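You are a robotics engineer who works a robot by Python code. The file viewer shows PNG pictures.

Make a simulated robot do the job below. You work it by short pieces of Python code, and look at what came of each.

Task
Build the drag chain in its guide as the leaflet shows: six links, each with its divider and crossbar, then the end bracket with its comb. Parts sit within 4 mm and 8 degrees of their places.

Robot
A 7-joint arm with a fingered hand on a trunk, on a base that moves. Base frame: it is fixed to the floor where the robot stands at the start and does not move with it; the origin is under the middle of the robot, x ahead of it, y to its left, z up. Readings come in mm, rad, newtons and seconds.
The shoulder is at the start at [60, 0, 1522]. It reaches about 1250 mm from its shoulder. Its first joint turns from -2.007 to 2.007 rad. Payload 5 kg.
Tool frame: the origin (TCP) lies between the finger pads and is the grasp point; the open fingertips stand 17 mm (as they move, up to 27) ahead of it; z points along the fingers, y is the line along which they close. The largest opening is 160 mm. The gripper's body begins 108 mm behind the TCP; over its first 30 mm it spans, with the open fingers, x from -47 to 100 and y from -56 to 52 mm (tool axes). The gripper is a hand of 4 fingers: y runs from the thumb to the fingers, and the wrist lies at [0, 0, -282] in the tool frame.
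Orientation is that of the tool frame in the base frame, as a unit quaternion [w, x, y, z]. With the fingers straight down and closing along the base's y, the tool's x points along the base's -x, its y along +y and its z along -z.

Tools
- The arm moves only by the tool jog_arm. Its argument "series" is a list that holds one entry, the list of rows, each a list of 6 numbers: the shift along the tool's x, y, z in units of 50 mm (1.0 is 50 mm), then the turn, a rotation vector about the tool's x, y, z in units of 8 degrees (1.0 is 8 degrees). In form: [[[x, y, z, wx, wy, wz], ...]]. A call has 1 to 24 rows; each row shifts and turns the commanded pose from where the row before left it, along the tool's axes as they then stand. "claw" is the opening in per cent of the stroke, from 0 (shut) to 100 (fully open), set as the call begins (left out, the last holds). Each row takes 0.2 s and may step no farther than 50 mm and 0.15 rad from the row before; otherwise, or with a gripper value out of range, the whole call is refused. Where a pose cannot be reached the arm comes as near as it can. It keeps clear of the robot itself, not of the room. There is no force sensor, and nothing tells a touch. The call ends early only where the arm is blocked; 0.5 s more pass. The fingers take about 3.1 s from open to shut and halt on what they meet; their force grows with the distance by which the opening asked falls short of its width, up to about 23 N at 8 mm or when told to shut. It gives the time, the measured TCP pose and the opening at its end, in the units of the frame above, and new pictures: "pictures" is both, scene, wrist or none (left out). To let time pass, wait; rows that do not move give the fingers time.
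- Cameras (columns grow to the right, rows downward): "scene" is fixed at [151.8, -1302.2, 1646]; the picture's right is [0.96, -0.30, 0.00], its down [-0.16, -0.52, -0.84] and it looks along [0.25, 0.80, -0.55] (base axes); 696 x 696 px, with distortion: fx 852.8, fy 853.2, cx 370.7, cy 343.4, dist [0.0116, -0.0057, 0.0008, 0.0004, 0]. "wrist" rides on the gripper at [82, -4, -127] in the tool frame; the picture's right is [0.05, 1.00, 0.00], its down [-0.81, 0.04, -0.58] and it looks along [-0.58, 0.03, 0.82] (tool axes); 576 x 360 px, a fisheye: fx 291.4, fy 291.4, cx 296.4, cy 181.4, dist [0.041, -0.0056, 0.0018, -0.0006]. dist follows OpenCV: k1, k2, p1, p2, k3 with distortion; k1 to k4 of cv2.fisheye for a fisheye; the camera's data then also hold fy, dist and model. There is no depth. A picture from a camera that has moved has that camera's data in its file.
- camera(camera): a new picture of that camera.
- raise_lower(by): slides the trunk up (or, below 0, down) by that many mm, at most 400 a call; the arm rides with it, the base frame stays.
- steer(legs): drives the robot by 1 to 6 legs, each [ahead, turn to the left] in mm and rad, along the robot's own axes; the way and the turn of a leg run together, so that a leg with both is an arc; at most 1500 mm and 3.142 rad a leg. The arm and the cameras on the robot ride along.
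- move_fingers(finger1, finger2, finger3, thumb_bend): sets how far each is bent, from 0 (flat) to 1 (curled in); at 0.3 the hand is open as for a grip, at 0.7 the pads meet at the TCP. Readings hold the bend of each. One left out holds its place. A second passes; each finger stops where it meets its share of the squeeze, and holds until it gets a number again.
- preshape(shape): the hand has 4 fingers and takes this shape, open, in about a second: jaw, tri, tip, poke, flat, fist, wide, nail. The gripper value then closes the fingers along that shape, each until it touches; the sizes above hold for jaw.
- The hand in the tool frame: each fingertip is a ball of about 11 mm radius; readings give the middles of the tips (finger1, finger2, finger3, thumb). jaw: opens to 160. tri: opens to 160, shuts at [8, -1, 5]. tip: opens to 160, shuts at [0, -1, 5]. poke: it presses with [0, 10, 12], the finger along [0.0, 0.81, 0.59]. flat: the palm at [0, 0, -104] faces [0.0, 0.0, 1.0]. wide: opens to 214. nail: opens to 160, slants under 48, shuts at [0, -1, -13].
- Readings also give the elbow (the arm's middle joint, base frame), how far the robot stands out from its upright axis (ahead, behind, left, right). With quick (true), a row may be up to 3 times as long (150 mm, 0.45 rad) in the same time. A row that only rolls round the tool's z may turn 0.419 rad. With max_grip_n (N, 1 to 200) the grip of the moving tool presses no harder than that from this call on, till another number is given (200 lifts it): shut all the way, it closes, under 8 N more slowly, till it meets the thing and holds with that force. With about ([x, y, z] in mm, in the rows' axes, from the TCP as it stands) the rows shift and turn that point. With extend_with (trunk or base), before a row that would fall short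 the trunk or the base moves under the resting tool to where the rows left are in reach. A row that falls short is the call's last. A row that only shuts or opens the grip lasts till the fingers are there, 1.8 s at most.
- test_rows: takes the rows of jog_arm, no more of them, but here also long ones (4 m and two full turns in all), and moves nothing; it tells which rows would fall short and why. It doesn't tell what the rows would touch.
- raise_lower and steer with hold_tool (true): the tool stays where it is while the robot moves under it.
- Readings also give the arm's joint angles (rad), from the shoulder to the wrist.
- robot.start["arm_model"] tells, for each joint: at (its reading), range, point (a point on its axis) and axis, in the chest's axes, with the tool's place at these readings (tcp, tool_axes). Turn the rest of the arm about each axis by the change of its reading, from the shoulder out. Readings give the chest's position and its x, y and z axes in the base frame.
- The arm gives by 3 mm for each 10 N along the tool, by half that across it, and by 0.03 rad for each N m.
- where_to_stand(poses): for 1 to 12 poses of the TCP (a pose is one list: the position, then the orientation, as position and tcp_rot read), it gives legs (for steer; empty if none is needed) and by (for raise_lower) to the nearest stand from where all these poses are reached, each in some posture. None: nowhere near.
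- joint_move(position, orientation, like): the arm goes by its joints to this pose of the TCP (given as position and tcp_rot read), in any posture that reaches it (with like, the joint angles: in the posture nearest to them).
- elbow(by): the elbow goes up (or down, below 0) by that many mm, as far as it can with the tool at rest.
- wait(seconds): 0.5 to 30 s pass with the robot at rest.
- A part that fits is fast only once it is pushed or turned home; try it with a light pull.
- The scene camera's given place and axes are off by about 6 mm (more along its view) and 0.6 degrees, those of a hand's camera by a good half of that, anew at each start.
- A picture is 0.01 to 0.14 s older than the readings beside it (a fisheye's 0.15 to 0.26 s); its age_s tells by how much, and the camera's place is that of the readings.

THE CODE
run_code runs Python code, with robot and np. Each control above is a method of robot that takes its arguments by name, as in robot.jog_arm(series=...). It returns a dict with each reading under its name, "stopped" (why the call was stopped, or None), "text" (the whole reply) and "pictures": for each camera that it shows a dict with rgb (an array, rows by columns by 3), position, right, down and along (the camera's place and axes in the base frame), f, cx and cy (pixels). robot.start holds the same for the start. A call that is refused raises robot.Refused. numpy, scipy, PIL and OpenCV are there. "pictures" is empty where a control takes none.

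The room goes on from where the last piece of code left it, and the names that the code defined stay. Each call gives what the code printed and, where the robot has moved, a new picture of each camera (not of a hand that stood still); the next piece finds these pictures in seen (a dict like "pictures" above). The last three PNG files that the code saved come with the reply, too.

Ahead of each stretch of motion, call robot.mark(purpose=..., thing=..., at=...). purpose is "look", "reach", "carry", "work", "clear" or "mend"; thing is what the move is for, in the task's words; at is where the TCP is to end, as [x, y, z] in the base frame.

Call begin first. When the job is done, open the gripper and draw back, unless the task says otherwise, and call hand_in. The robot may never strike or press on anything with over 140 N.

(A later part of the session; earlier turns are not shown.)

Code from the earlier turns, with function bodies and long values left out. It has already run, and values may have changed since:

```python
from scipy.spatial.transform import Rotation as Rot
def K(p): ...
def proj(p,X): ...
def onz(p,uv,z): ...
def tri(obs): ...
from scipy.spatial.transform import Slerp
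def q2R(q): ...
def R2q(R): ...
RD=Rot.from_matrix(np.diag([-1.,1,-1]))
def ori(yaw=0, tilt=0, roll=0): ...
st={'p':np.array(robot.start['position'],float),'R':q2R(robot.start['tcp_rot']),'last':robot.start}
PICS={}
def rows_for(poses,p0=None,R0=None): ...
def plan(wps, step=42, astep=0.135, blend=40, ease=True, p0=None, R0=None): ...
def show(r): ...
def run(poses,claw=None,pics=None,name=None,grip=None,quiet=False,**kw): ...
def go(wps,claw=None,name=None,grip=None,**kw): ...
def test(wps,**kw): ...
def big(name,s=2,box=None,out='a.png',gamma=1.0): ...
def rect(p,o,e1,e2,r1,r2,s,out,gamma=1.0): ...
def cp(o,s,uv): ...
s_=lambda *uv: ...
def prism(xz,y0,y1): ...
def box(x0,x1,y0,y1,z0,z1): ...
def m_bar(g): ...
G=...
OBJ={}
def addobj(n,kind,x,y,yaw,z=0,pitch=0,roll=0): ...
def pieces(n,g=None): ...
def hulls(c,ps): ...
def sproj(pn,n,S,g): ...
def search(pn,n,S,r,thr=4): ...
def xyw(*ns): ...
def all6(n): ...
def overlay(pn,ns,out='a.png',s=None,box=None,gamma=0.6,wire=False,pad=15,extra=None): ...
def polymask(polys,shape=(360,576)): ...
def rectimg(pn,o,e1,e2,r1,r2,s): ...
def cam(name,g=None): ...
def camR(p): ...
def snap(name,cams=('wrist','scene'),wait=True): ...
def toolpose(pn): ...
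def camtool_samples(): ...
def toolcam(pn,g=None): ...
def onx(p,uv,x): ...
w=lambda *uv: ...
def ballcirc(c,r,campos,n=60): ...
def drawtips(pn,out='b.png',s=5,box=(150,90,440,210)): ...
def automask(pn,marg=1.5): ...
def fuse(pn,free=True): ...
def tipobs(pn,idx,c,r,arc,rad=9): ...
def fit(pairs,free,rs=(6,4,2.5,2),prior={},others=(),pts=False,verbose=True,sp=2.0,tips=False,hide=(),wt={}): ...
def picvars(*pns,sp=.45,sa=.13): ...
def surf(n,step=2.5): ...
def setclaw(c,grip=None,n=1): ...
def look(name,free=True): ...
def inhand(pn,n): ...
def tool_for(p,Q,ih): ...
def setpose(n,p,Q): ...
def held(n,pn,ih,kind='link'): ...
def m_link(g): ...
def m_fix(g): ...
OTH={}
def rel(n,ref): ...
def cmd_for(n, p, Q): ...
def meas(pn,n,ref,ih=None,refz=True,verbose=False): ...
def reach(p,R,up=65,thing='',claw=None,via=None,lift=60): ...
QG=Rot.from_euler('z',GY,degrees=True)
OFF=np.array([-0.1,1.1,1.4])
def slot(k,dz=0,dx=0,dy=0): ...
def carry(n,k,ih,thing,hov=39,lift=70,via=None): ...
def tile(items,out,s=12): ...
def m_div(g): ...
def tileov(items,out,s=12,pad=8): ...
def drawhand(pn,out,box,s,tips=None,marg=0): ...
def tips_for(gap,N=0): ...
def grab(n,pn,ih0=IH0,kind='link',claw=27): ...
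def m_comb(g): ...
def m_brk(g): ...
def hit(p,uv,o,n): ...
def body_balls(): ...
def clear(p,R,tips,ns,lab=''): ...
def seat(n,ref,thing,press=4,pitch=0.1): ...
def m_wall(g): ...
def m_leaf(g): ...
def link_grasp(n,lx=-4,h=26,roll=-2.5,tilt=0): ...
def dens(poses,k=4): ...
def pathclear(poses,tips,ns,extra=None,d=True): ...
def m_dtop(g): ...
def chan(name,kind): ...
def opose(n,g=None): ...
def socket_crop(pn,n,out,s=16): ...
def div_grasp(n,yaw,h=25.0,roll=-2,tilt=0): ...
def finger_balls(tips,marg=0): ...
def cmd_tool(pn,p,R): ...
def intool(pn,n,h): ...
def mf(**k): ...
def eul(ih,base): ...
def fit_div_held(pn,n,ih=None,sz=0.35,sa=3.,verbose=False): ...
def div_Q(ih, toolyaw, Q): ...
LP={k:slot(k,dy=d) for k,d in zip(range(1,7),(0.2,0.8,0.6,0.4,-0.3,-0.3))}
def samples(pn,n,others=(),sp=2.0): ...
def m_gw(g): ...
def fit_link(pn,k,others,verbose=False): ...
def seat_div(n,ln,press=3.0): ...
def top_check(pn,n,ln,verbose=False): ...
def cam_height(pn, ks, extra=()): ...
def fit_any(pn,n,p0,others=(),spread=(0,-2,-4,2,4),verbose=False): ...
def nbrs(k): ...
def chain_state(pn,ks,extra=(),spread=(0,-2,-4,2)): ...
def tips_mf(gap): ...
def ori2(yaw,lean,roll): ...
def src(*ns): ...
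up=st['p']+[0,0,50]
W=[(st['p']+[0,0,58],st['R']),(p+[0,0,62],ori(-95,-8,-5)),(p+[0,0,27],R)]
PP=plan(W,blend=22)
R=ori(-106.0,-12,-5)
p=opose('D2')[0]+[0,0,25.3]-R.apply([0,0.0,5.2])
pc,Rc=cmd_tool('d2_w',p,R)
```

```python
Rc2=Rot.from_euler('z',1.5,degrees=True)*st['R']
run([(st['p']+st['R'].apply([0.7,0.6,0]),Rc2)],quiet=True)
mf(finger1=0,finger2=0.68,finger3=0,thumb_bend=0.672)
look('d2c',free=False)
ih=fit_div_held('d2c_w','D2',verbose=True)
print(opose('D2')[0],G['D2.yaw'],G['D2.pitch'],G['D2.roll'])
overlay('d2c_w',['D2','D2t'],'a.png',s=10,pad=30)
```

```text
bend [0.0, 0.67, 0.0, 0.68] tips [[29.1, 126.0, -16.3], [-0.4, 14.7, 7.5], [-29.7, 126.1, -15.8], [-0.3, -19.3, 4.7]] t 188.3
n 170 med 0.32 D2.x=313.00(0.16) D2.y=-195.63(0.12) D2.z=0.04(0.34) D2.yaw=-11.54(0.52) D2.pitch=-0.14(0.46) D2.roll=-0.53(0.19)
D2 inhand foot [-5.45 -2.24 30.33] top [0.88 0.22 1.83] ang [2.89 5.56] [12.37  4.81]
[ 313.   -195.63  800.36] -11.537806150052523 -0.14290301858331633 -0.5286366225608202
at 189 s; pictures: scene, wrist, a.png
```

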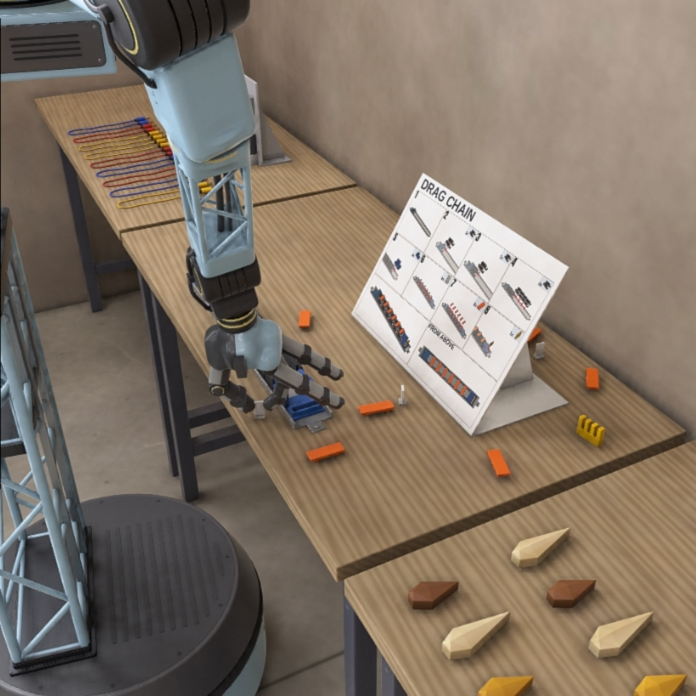

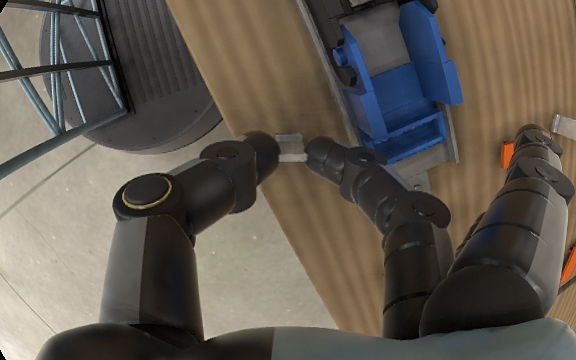

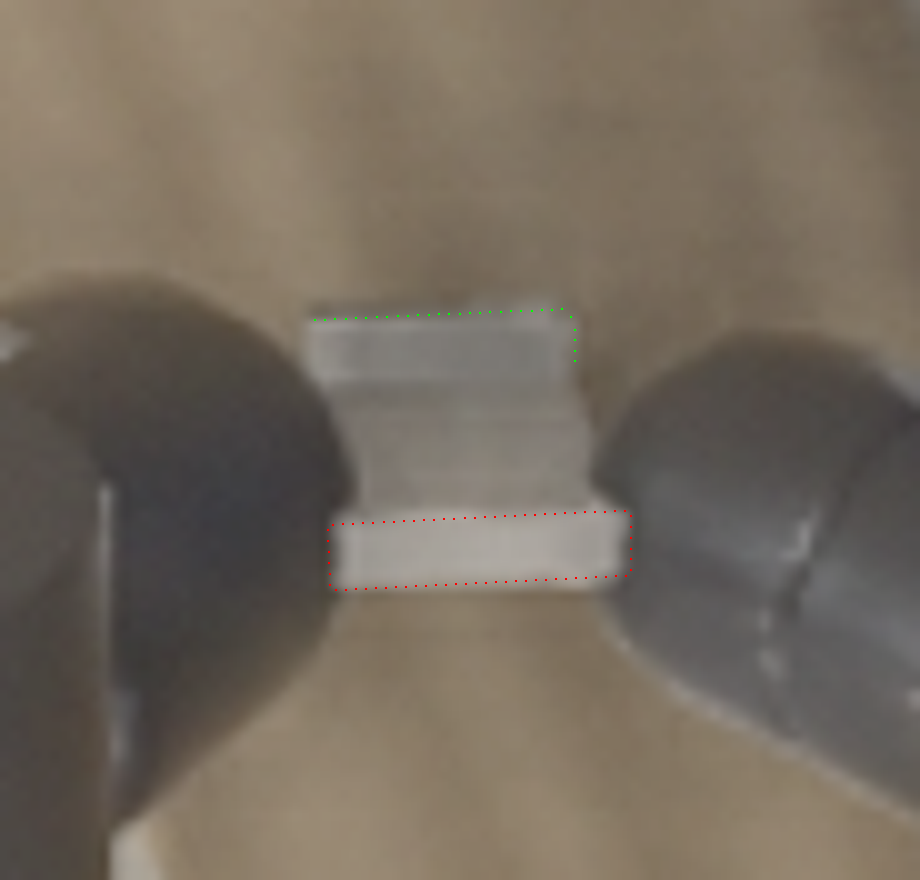

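```python
def carry_div(n,k,ih,yaw=-169.5,via=None,lift=62,hov=16.5,do=True,objs=(),blend=22):
    ln='L%d'%k; setpose(ln,LP[k],QG)
    Q=div_Q(ih,yaw,QG); P,R=tool_for(LP[k]+[0,0,hov],Q,ih); P=P-OFF
    top=P+[0,0,62-hov]
    W=[(st['p']+[0,0,lift],st['R'])]+(via or [])+[(top,R),(P+[0,0,12],R)]
    PP=plan(W,blend=blend)+[(P+[0,0,4],R),(P,R)]
    ex=[(ih[0]+ih[1].apply([dx,0,3]),6.) for dx in(-4,4)]
    tips=st['last']['fingertips']
    pathclear(PP[3:] if False else PP,tips,[o for o in (ln,)+nbrs(k)+tuple(objs) if o!=n],extra=ex)
    clear(P+OFF-[0,0,hov-3.9],R,tips_mf(25),[ln]+list(nbrs(k)[1:])+[o for o in objs if OBJ[o]=='dv'],'seated,open')
    print(len(PP),'rows; P',P,'yaw',(R*RD.inv()).as_euler('ZYX',degrees=True))
    if do:
        robot.mark(purpose='carry',thing='divider',at=(P-[0,0,hov-3.9]).tolist()); run(PP)
    return PP
print(OFF)
setpose('D3',LP[6]+[0,0,3.9],QG)
PP=carry_div('D2',5,ih,objs=('D3','D1','E1','LF'),do=False)
for q in PP: print(q[0].round(0),end=' ')
test(PP)
```

```text
[-0.1  1.1  1.4]
L5 5 (at [354. -56. 849.], ball [-5. -6. 27.]); GW 17 (at [ 312. -198.  835.], ball [-0. 18.  5.]); L4 12 (at [354. -56. 849.], ball [  0. -19.   5.]); L6 8 (at [354. -56. 849.], ball [-0. 22.  2.]); D3 17 (at [354. -56. 849.], ball [-0. 37. -9.]); D1 52 (at [354. -56. 849.], ball [  0. -27.  -9.]); E1 7 (at [ 312. -198.  835.], ball [-0. 33. -6.]); LF 159 (at [ 312. -198.  835.], ball [ 29. 126. -16.])
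seated,open table [58.7 21.7 45.7 17.7] L5:[67.1 10.6 57.   5.5] L4:[107.5  33.8  97.2   9.8] L6:[31.2  4.1 21.5 31.7] D3:[48.6  7.5 52.4 66. ] D1:[139.2  77.7 113.   47.8]
15 rows; P [354.47 -55.82 848.57] yaw [-172.43   12.47    4.93]
[ 312. -198.  852.] [ 314. -191.  888.] [ 317. -181.  892.] [ 321. -169.  892.] [ 325. -154.  893.] [ 330. -139.  893.] [ 334. -124.  893.] [ 339. -109.  893.] [343. -93. 893.] [348. -78. 894.] [351. -69. 894.] [354. -56. 878.] [354. -56. 861.] [354. -56. 853.] [354. -56. 849.] every row is in reach
fingertips at the last pose, as now bent (base frame): [[394.0, -174.0, 883.0], [358.0, -70.0, 844.0], [336.0, -182.0, 870.0], [354.0, -36.0, 844.0]]
at 189 s; pictures: scene, wrist
```

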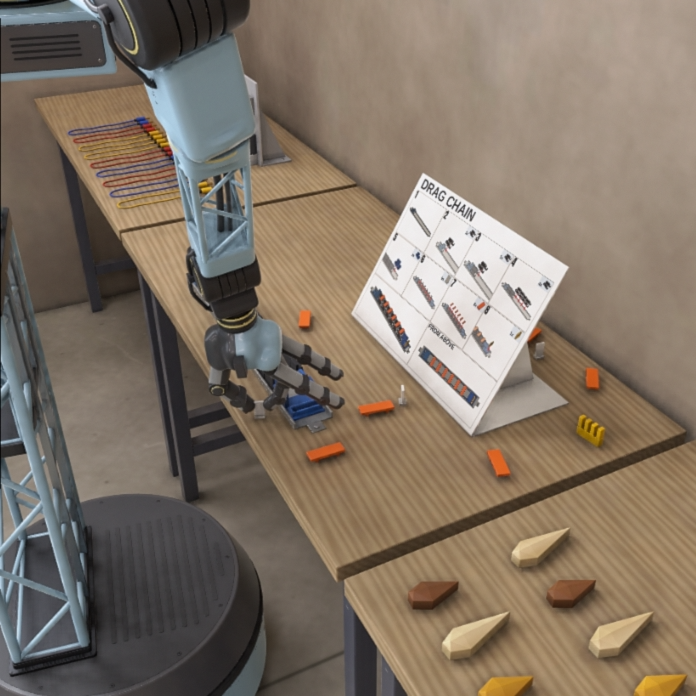

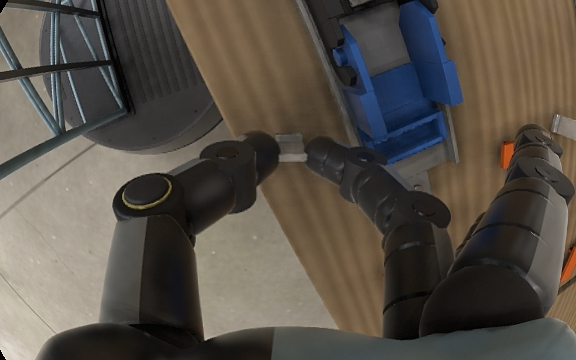

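```python
PP=carry_div('D2',5,ih,objs=('D3',))
look('e2')
def hover_meas(pn,n,k,ih,others=()):
    i2=fit_div_held(pn,n,ih)
    ln=fit_link(pn,k,(n,)+tuple(others))
    print('link',opose(ln)[0],'vs LP',QG.inv().apply(opose(ln)[0]-LP[k]),'rel',*rel(n,ln))
    return i2
ih=hover_meas('e2_w','D2',5,ih,('D3',))
overlay('e2_w',['D2','D2t','L5'],'a.png',s=7,box=(210,70,380,230))
```

```text
L5 5 (at [354. -56. 849.], ball [-5. -6. 27.]); GW 17 (at [ 312. -198.  835.], ball [-0. 18.  5.]); L4 12 (at [354. -56. 849.], ball [  0. -19.   5.]); L6 8 (at [354. -56. 849.], ball [-0. 22.  2.]); D3 17 (at [354. -56. 849.], ball [-0. 37. -9.])
seated,open table [58.7 21.7 45.7 17.7] L5:[67.1 10.6 57.   5.5] L4:[107.5  33.8  97.2   9.8] L6:[31.2  4.1 21.5 31.7] D3:[48.6  7.5 52.4 66. ]
15 rows; P [354.47 -55.82 848.57] yaw [-172.43   12.47    4.93]
t 192.5 pos [354.7 -54.  850.7] err [0.23 1.82 2.13] rot err(deg, base) [-0.37 -0.14 -0.25] gap 134.6 stopped None
D2 inhand foot [-3.93 -2.27 30.43] top [0.89 0.76 1.69] ang [1.83 6.3 ] [9.42 5.92]
link [356.  -56.  802.6] vs LP [1.13 0.15 0.  ] rel [-0.55  1.83 17.08] [-1.09  0.71  3.05]
at 193 s; pictures: scene, wrist, a.png
```

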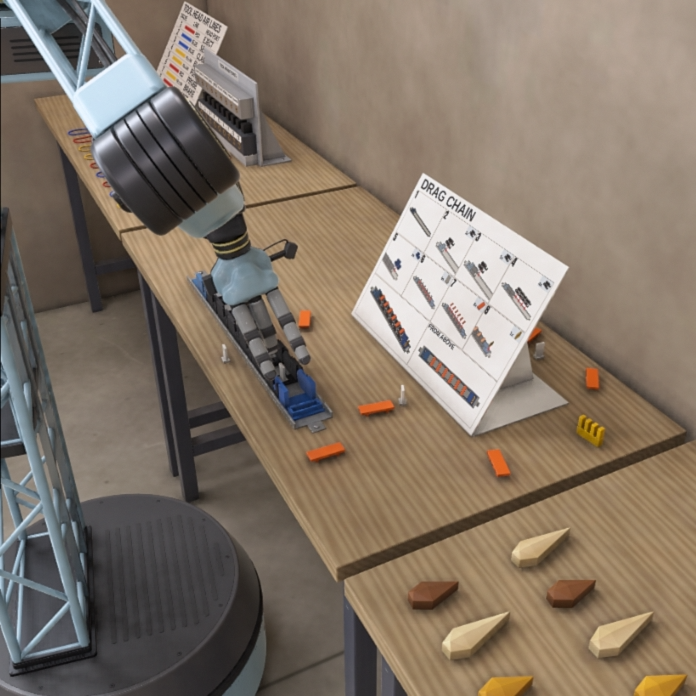

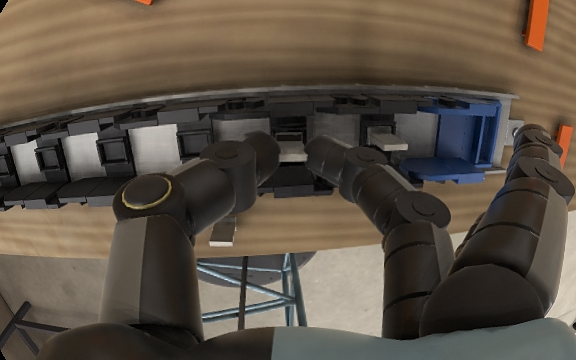

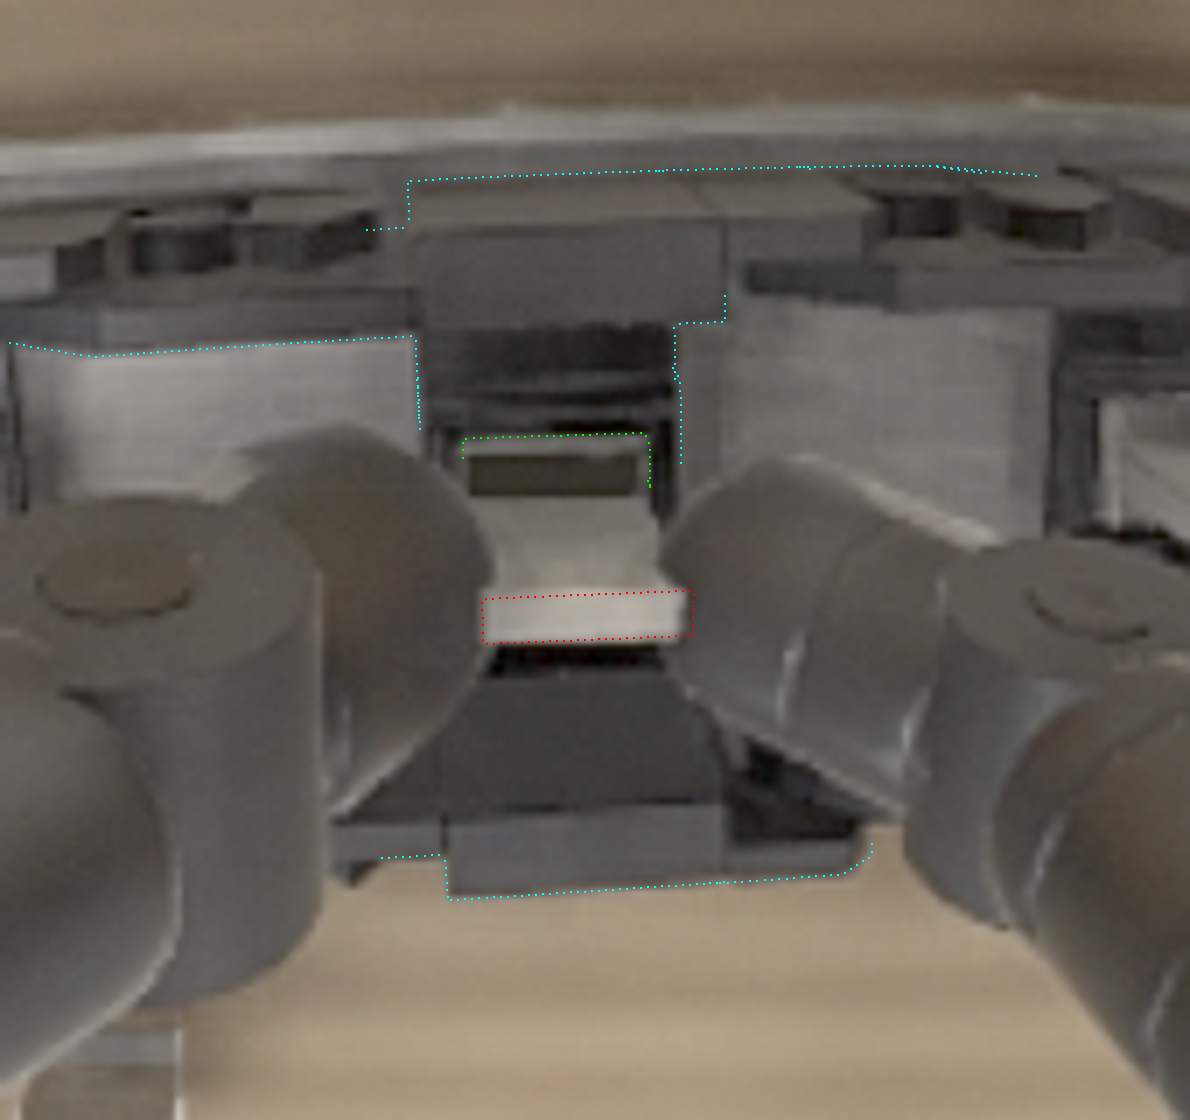

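```python
tile([('d2c_w',(265,120,320,175)),('e2_w',(265,120,320,175))],'a.png',s=13)
```

```text
at 193 s; pictures: a.png
```

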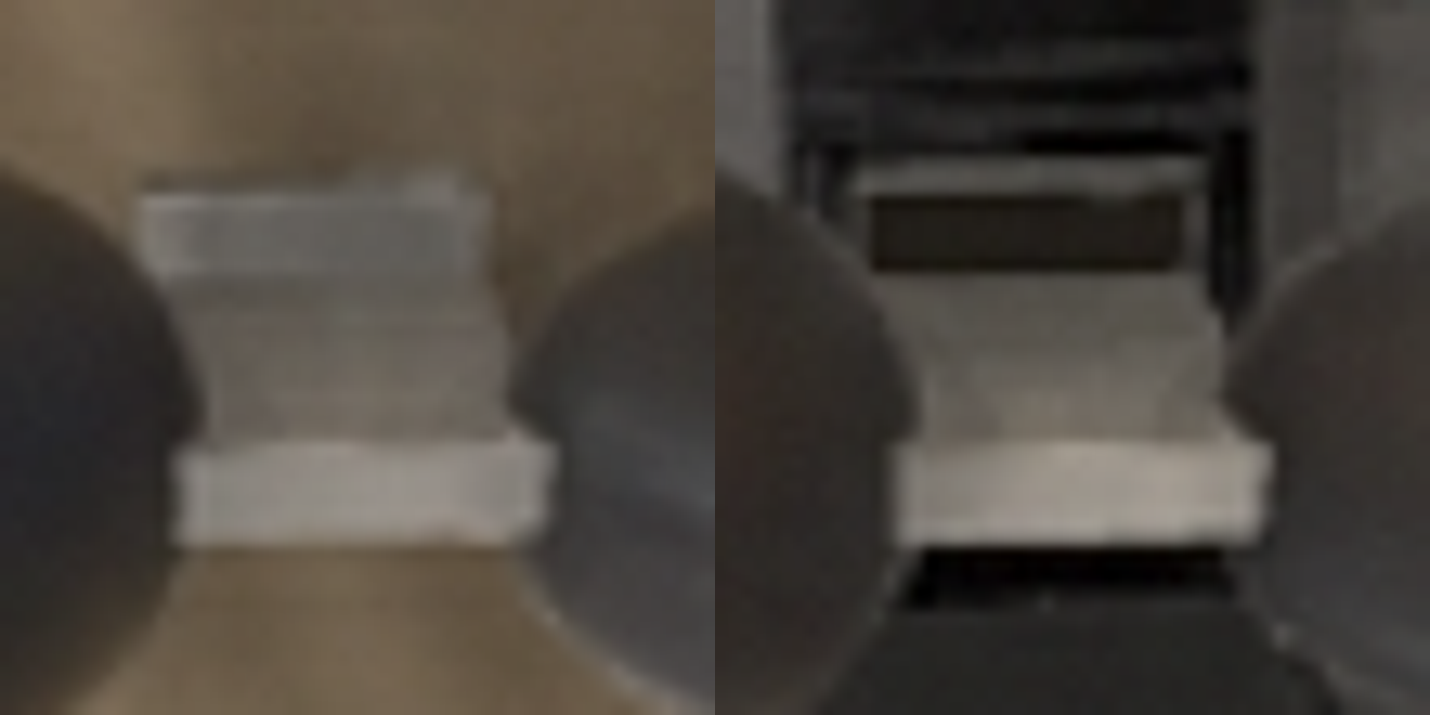

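```python
ih2=ih
P_,R_=PICS['d2c_w']['tool']
# hypothesis 1: upright on table at the pick
setpose('D2',[313.0,-195.63,800.32],Rot.from_euler('z',-11.0,degrees=True)); ih1=inhand('d2c_w','D2')
tc=toolcam('e2_w')
for nm,h in(('upright',ih1),('fit2',ih2)):
    s=np.sign(h[1].apply([0,1,0])[0])
    for lab,pt in (('root',[0,s*1.8,4]),('foot top edge',[0,s*5.45,4]),('foot bottom',[0,s*5.45,0]),('top near',[0,s*1.8,29.3]),('top far',[0,-s*1.8,29.3])):
        uv=proj(tc,h[0]+h[1].apply(pt))[0]; print(nm,lab,((uv+.5-[265,120])*13).round(0))
```

```text
upright root [319. 286.]
upright foot top edge [316. 209.]
upright foot bottom [310. 188.]
upright top near [365. 458.]
upright top far [368. 543.]
fit2 root [322. 260.]
fit2 foot top edge [321. 184.]
fit2 foot bottom [314. 159.]
fit2 top near [378. 455.]
fit2 top far [378. 538.]
at 193 s; pictures: none, as the robot has not moved
```

```python
iha=((ih1[0]+ih2[0])/2,Rot.concatenate([ih1[1],ih2[1]]).mean())
held('D2','e2_w',iha,'dv'); print(rel('D2','L5'))
def seat_div2(n,ln,press=1.0,floor=3.9):
    p0,Q0=opose(ln); Qc=opose(n)[1]; Qt=min([Q0,Q0*Rot.from_euler('z',180,degrees=True)],key=lambda q:(q.inv()*Qc).magnitude())
    Qt=Slerp([0,1],Rot.concatenate([Qc,Qt]))(0.7)
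    ph,Rh=cmd_for(n,p0+[0,0,floor],Qt); z=st['p'][2]-ph[2]
    robot.mark(purpose='work',thing='divider',at=ph.tolist())
    run([(ph+[0,0,d],Rh) for d in [z-2.5]+list(np.linspace(z-6,-press,4))]); return ph,Rh
ph,Rh=seat_div2('D2','L5',1.2)
look('e2b',free=False)
fit_link('e2b_w',5,('D2','D3')); print(QG.inv().apply(opose('L5')[0]-LP[5]))
top_check('e2b_w','D2','L5')
overlay('e2b_w',['D2t','L5'],'a.png',s=7,box=(210,70,380,230))
```

```text
(array([-0.58,  1.07, 16.94]), array([-0.39,  0.29,  1.79]))
t 194.2 pos [354.8 -55.  837.9] err [0.67 1.38 3.52] rot err(deg, base) [-0.18 -0.17 -0.08] gap 134.3 stopped None
[ 0.69 -0.1   0.  ]
score 1.00 top if seated: along 0.37 lateral -0.75 yaw -1.8; if centred, proud by 2.08 in tool [0.52 0.27 1.75]
at 195 s; pictures: scene, wrist, a.png
```

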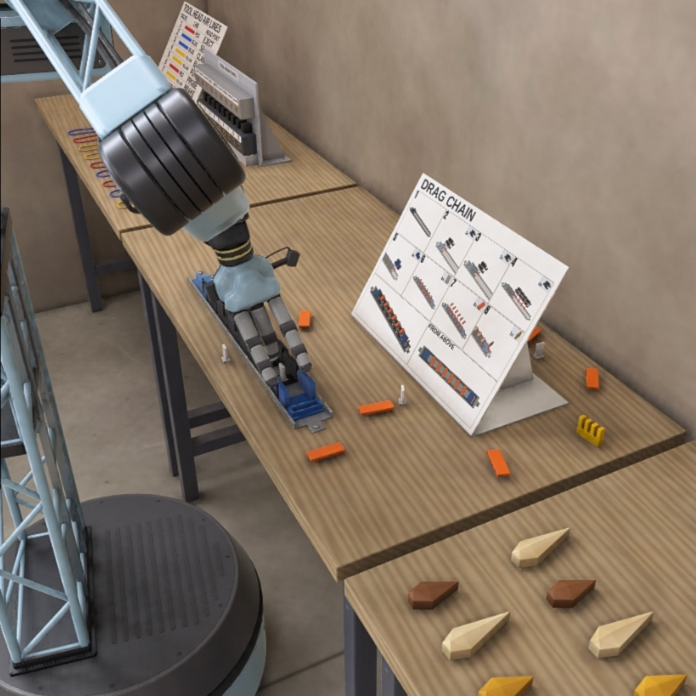

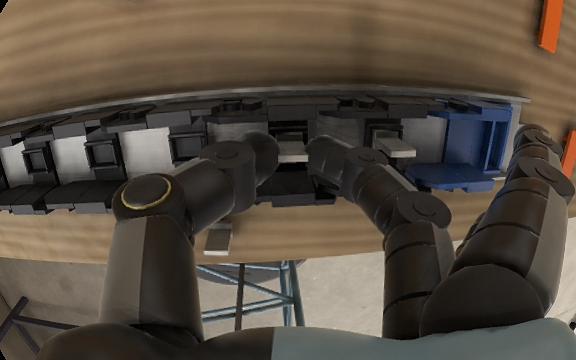

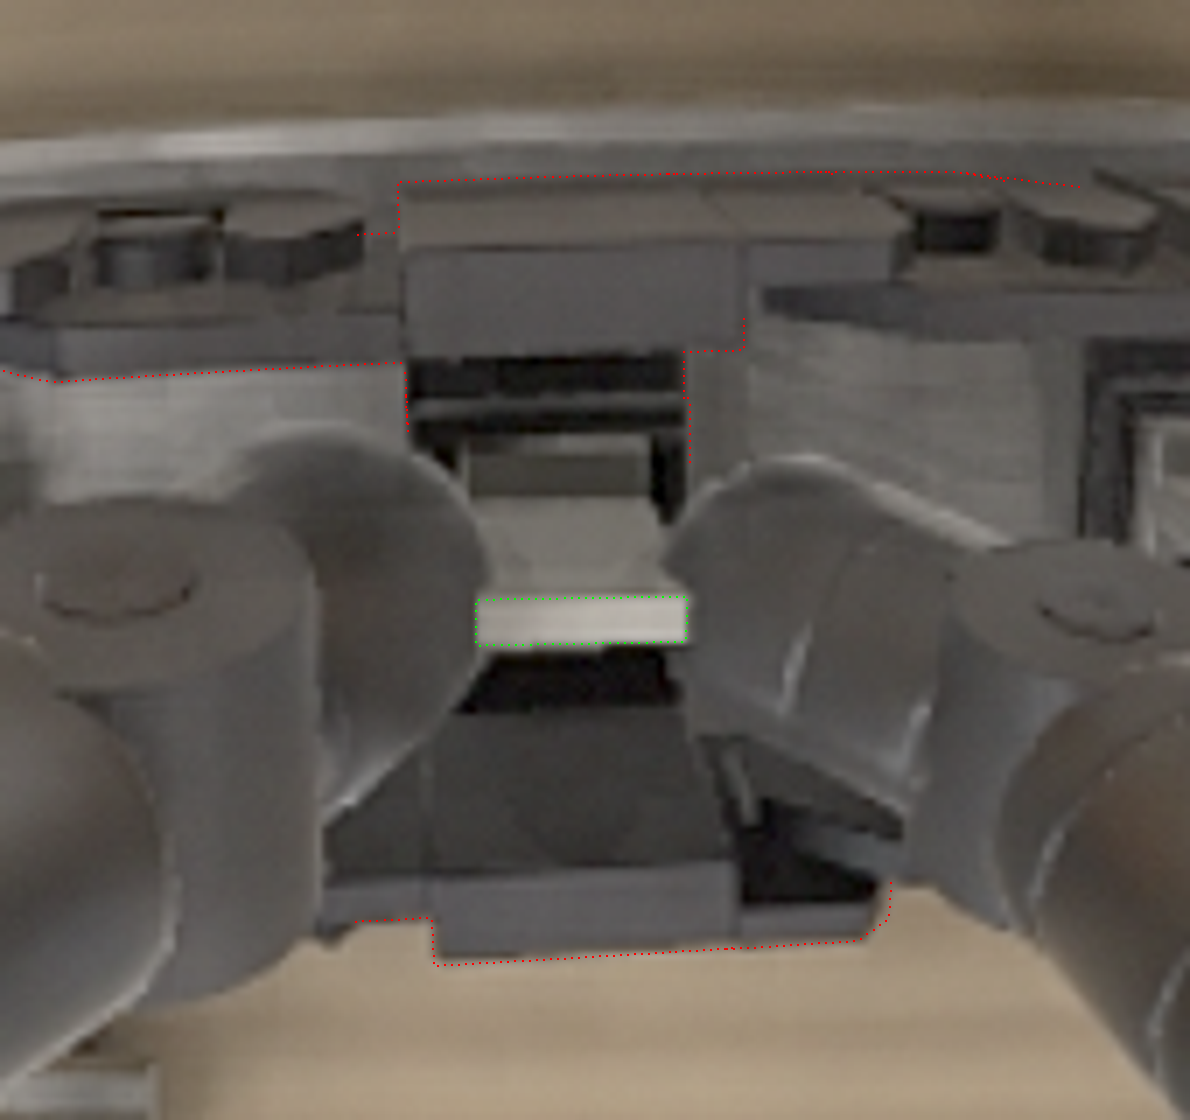

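```python
def release_div():
    robot.mark(purpose='clear',thing='divider',at=(st['p']+[0,0,45]).tolist()); mf(finger2=0.64,thumb_bend=0.635)
def div_pose(n,yaw,tilt=0,roll=-4.5,h=25.3):
    d=(G[n+'.yaw']-90-yaw+90)%180-90; R=ori(yaw+d,tilt,roll); return opose(n)[0]+[0,0,h]-R.apply([0,0,5.2]),R
def hover_div(n,name,yaw,tilt=0,via=None,lift=54,up=58,objs=(),do=True,roll=-4.5,blend=22):
    p,R=div_pose(n,yaw,tilt,roll); p=p-OFF
    W=[(st['p']+[0,0,lift],st['R'])]+(via or [])+[(p+[0,0,up],R),(p+[0,0,27],R)]
    PP=plan(W,blend=blend)
    if objs: pathclear(PP,tips_mf(26),objs)
    if not do: return PP
    robot.mark(purpose='reach',thing='divider',at=p.tolist()); run(PP); look(name)
    OTH[(name+'_w',n)]=(); fit([(name+'_w',n),(name+'_w',n+'t')],xyw(n),rs=(5,4,3,2,1.5),sp=0.7)
    tileov([(name+'_w',n),(name+'_w',n+'t')],'a.png',s=10,pad=14)
setpose('D2',LP[5]+[0,0,3.9],QG)
release_div()
look('e2c',free=False); fit_link('e2c_w',5,('D2','D3')); top_check('e2c_w','D2','L5')
hover_div('D1','d3',-174,objs=('D2','D3','L5','L6','L4','D1'))
```

```text
bend [0.0, 0.64, 0.0, 0.62] tips [[29.1, 126.0, -16.3], [-0.3, 23.0, 6.5], [-29.7, 126.1, -15.8], [-0.2, -27.4, 3.5]] t 195.7
score 1.00 top if seated: along 0.11 lateral -0.86 yaw -2.3; if centred, proud by 2.36 in tool [0.2  0.06 1.19]
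D2 4 (at [354. -56. 840.], ball [  0. -26.   4.]); D3 8 (at [354. -56. 840.], ball [ 0. 38. -6.]); L5 6 (at [354. -56. 840.], ball [  0. -31.  -6.]); L6 5 (at [354. -56. 840.], ball [ 0. 31.  0.]); L4 11 (at [354. -56. 840.], ball [  0. -33. -10.]); D1 14 (at [285. -18. 856.], ball [  0. -26.   4.])
t 197.7 pos [284.8 -17.3 857.9] err [-0.47  0.62  1.5 ] rot err(deg, base) [ 0.03 -0.12 -0.26] gap 142.6 stopped None
n 208 med 0.13 D1.x=283.99(0.04) D1.y=-18.17(0.06) D1.yaw=96.47(0.45)
at 198 s; pictures: scene, wrist, a.png
```

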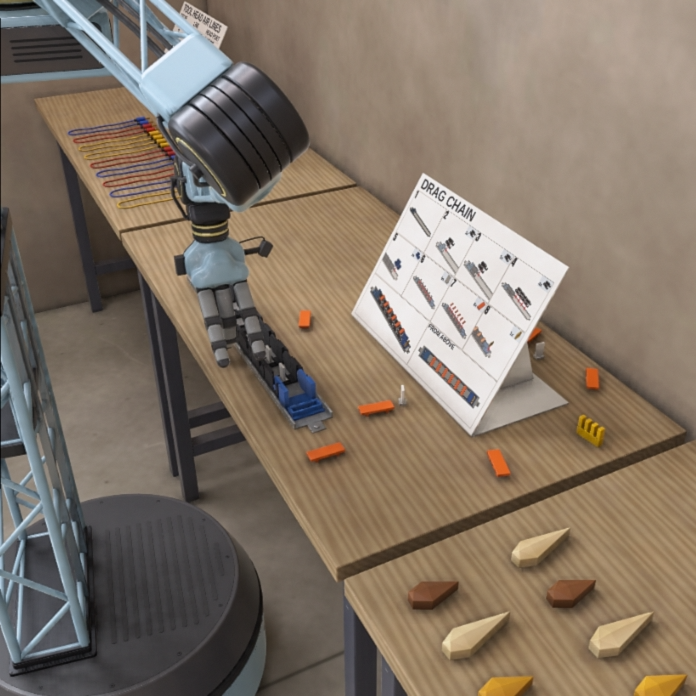

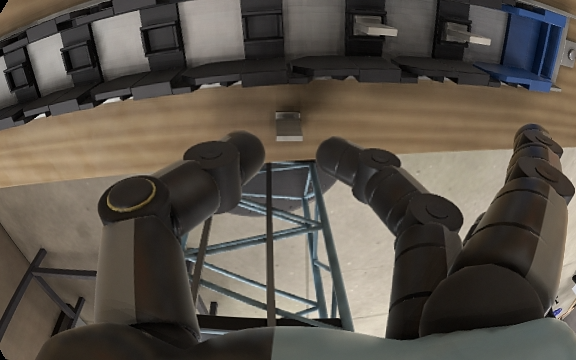

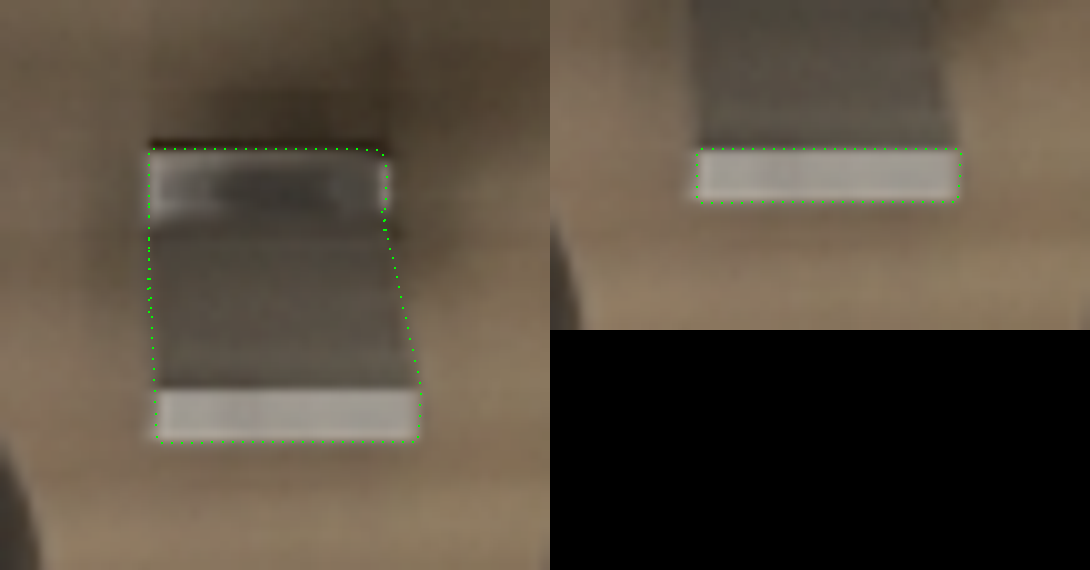

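```python
for n,k in(('D2',5),('D3',6)):
    fit_link('d3_w',k,('D2','D3')); top_check('d3_w',n,'L%d'%k); setpose(n,LP[k]+[0,0,3.9],QG)
def grab_div(n,name,yaw,tilt=0,roll=-4.5,objs=(),close=True):
    pn=name+'_w'; p,R=div_pose(n,yaw,tilt,roll)
    if objs: clear(p,R,PICS[pn]['tips'],list(objs),'grasp')
    pc,Rc=cmd_tool(pn,p,R); pc=pc+Rc.apply([0.3,0,0])
    robot.mark(purpose='reach',thing='divider',at=pc.tolist())
    run([(pc+[0,0,16],Rc),(pc+[0,0,6],Rc),(pc,Rc)]); look(name+'b'); pn=name+'b_w'
    fit([(pn,n),(pn,n+'t')],xyw(n),rs=(3,2,1.5),sp=0.7); e=intool(pn,n,25.3); print('in tool',e)
    if abs(e[0])>1.0 or abs(e[1])>1.8:
        print('off centre, not closing'); return None
    return close_div(n,name)
def close_div(n,name):
    mf(finger1=0,finger2=0.68,finger3=0,thumb_bend=0.672); look(name+'c',free=False); pn=name+'c_w'
    fit([(pn,n),(pn,n+'t')],xyw(n),rs=(3,2,1.5),sp=0.7); ih=inhand(pn,n); print('in hand top',intool(pn,n,G['pH']))
    overlay(pn,[n,n+'t'],'a.png',s=10,pad=25); return ih
ih=grab_div('D1','d3',-174,objs=('L4','L5','GW','D1'))
```

```text
score 0.99 top if seated: along 0.73 lateral -0.51 yaw -1.1; if centred, proud by 4.41 in tool [66.09 43.36 25.64]
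score 1.00 top if seated: along 1.97 lateral -0.58 yaw 0.0; if centred, proud by 5.06 in tool [ 71.61 105.67  30.62]
grasp table [45.6 14.8 45.1 11.9] L4:[67.1 27.  91.2 21.3] L5:[28.9 26.3 68.9 35.6] GW:[36.1 24.5 71.3 18.7] D1:[86.7  4.1 86.9  6.5]
t 199.1 pos [284.4 -17.4 831.6] err [-0.18  0.49  1.7 ] rot err(deg, base) [-0.17  0.02 -0.22] gap 142.6 stopped None
n 224 med 0.17 D1.x=283.99(0.03) D1.y=-18.63(0.05) D1.yaw=96.00(0.43)
in tool [-0.74  0.53  5.7 ]
bend [0.0, 0.67, 0.0, 0.68] tips [[29.1, 126.0, -16.3], [0.3, 15.9, 7.3], [-29.7, 126.1, -15.8], [-0.2, -18.0, 4.6]] t 200.8
n 136 med 0.14 D1.x=284.16(0.04) D1.y=-17.24(0.08) D1.yaw=97.82(0.53)
in hand top [-1.06  0.3   1.8 ]
at 201 s; pictures: scene, wrist, a.png
```

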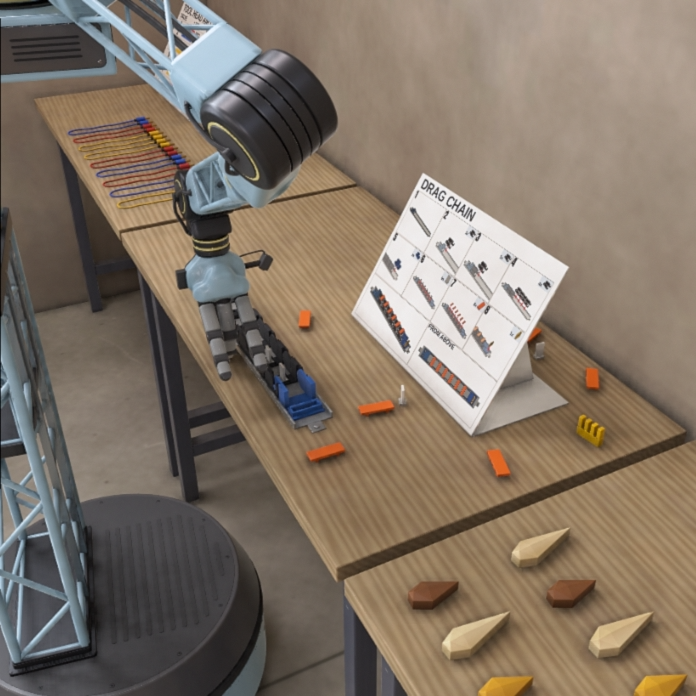

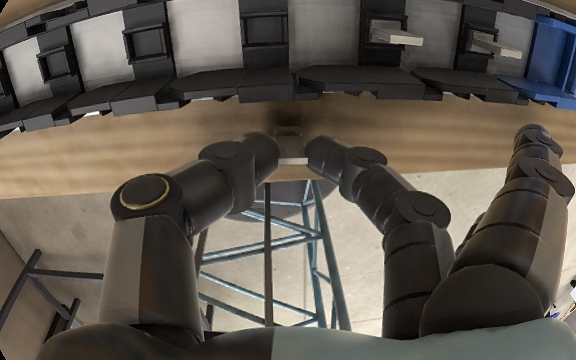

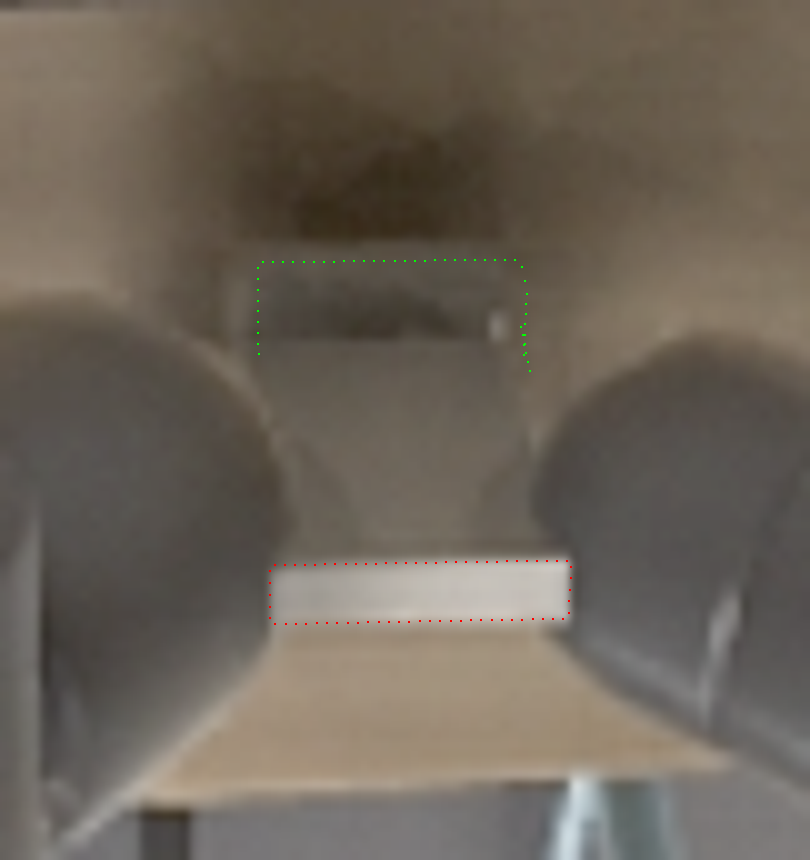

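```python
ih=fit_div_held('d3c_w','D1',verbose=True)
PP=carry_div('D1',4,ih,objs=('D2','D3'),lift=58)
look('e3'); ih=hover_meas('e3_w','D1',4,ih,('D2','D3'))
overlay('e3_w',['D1','D1t','L4'],'a.png',s=7,box=(210,70,380,230))
```

```text
n 176 med 0.21 D1.x=285.42(0.16) D1.y=-15.34(0.14) D1.z=0.31(0.33) D1.yaw=95.99(0.53) D1.pitch=-3.48(0.32) D1.roll=-2.62(0.22)
D1 inhand foot [ 0.42 -3.74 30.55] top [-0.94  0.34  1.57] ang [ 0.48 -8.01] [-2.66  7.98]
L4 5 (at [346.   5. 848.], ball [ 0. -7. 27.]); GW 21 (at [285. -18. 835.], ball [ -0. -19.   3.]); L3 13 (at [346.   5. 848.], ball [ -0. -19.   3.]); L5 9 (at [346.   5. 848.], ball [ 0. 20.  4.]); D2 19 (at [346.   5. 848.], ball [ 0. 34. -7.]); D3 38 (at [285. -18. 835.], ball [ 29. 126. -16.])
seated,open table [57.9 22.8 60.7 16.2] L4:[62.4 11.2 64.6  5.2] L3:[100.3  34.7 102.6  10.1] L5:[28.5  6.6 30.7 31.4] D2:[52.9  9.  51.2 65.8] D3:[ 35.1  62.7  32.8 127.3]
7 rows; P [345.99   5.29 848.46] yaw [-168.99   -2.66    8.01]
t 203.0 pos [346.3   5.3 849.9] err [0.31 0.01 1.44] rot err(deg, base) [ 0.09 -0.05 -0.15] gap 134.2 stopped None
D1 inhand foot [ 0.72 -4.15 30.25] top [-0.88  0.32  1.34] ang [ 0.49 -8.77] [-3.13  8.73]
link [344.85   4.03 802.6 ] vs LP [ 1.56 -0.45  0.  ] rel [-0.52  0.88 16.19] [179.69  -0.85  -0.44]
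at 204 s; pictures: scene, wrist, a.png
```

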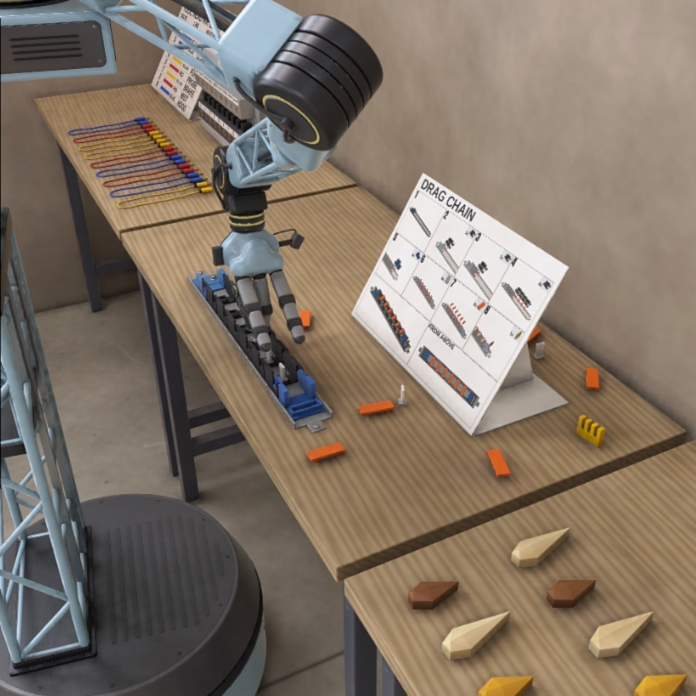

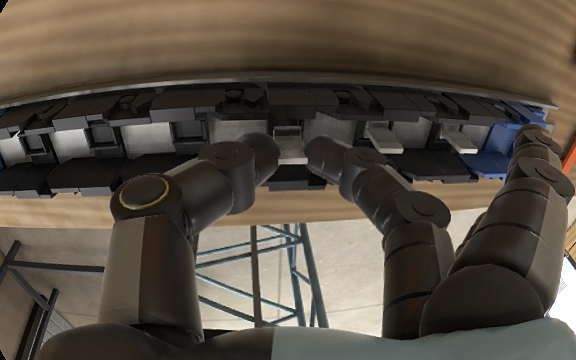

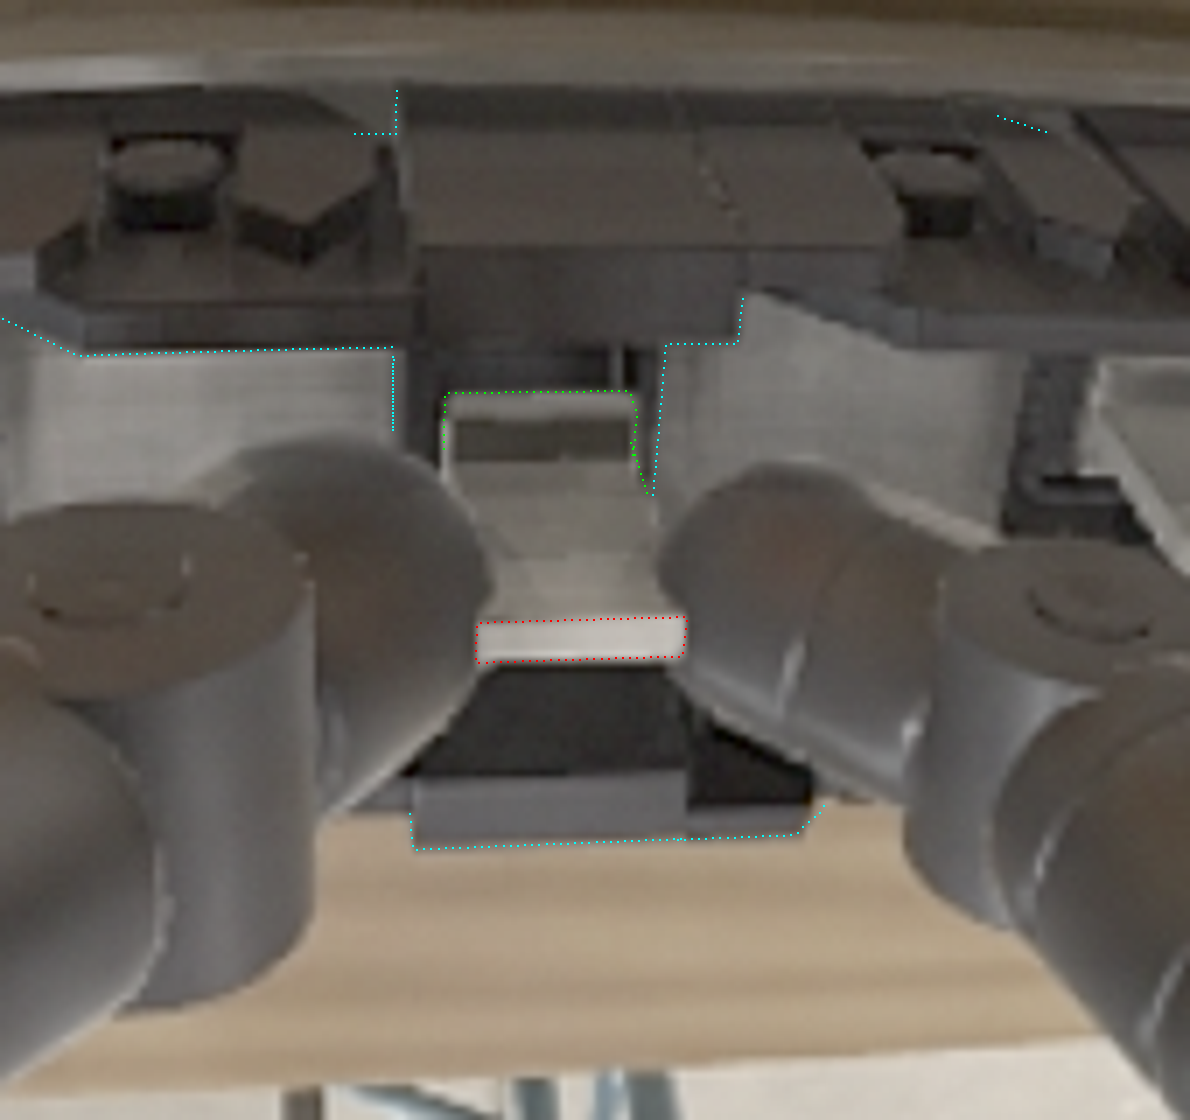

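```python
def seat_check(n,k,name,others,bias=0.35,press=1.2):
    ln='L%d'%k; p,Q=opose(n); xd=st['R'].apply([1,0,0]); xd[2]=0; setpose(n,p-bias*xd,Q)
    z0=opose(n)[0][2]-opose(ln)[0][2]; zt=st['last']['position'][2]
    seat_div2(n,ln,press); look(name,free=False); pn=name+'_w'
    print('foot height by arm travel %.1f'%(z0-(zt-st['last']['position'][2])))
    fit_link(pn,k,(n,)+tuple(others)); print('link vs LP',QG.inv().apply(opose(ln)[0]-LP[k])); top_check(pn,n,ln)
    overlay(pn,[n+'t',ln],'a.png',s=7,box=(210,70,380,230))
seat_check('D1',4,'e3b',('D2','D3'))
```

```text
t 204.9 pos [346.8   6.3 838. ] err [1.14 1.28 3.04] rot err(deg, base) [ 0.12  0.05 -0.31] gap 134.3 stopped None
foot height by arm travel 4.2
link vs LP [ 1.05 -0.5   0.  ]
score 1.00 top if seated: along 0.23 lateral 0.01 yaw 0.6; if centred, proud by -0.02 in tool [-2.32  0.67  2.85]
at 205 s; pictures: scene, wrist, a.png
```

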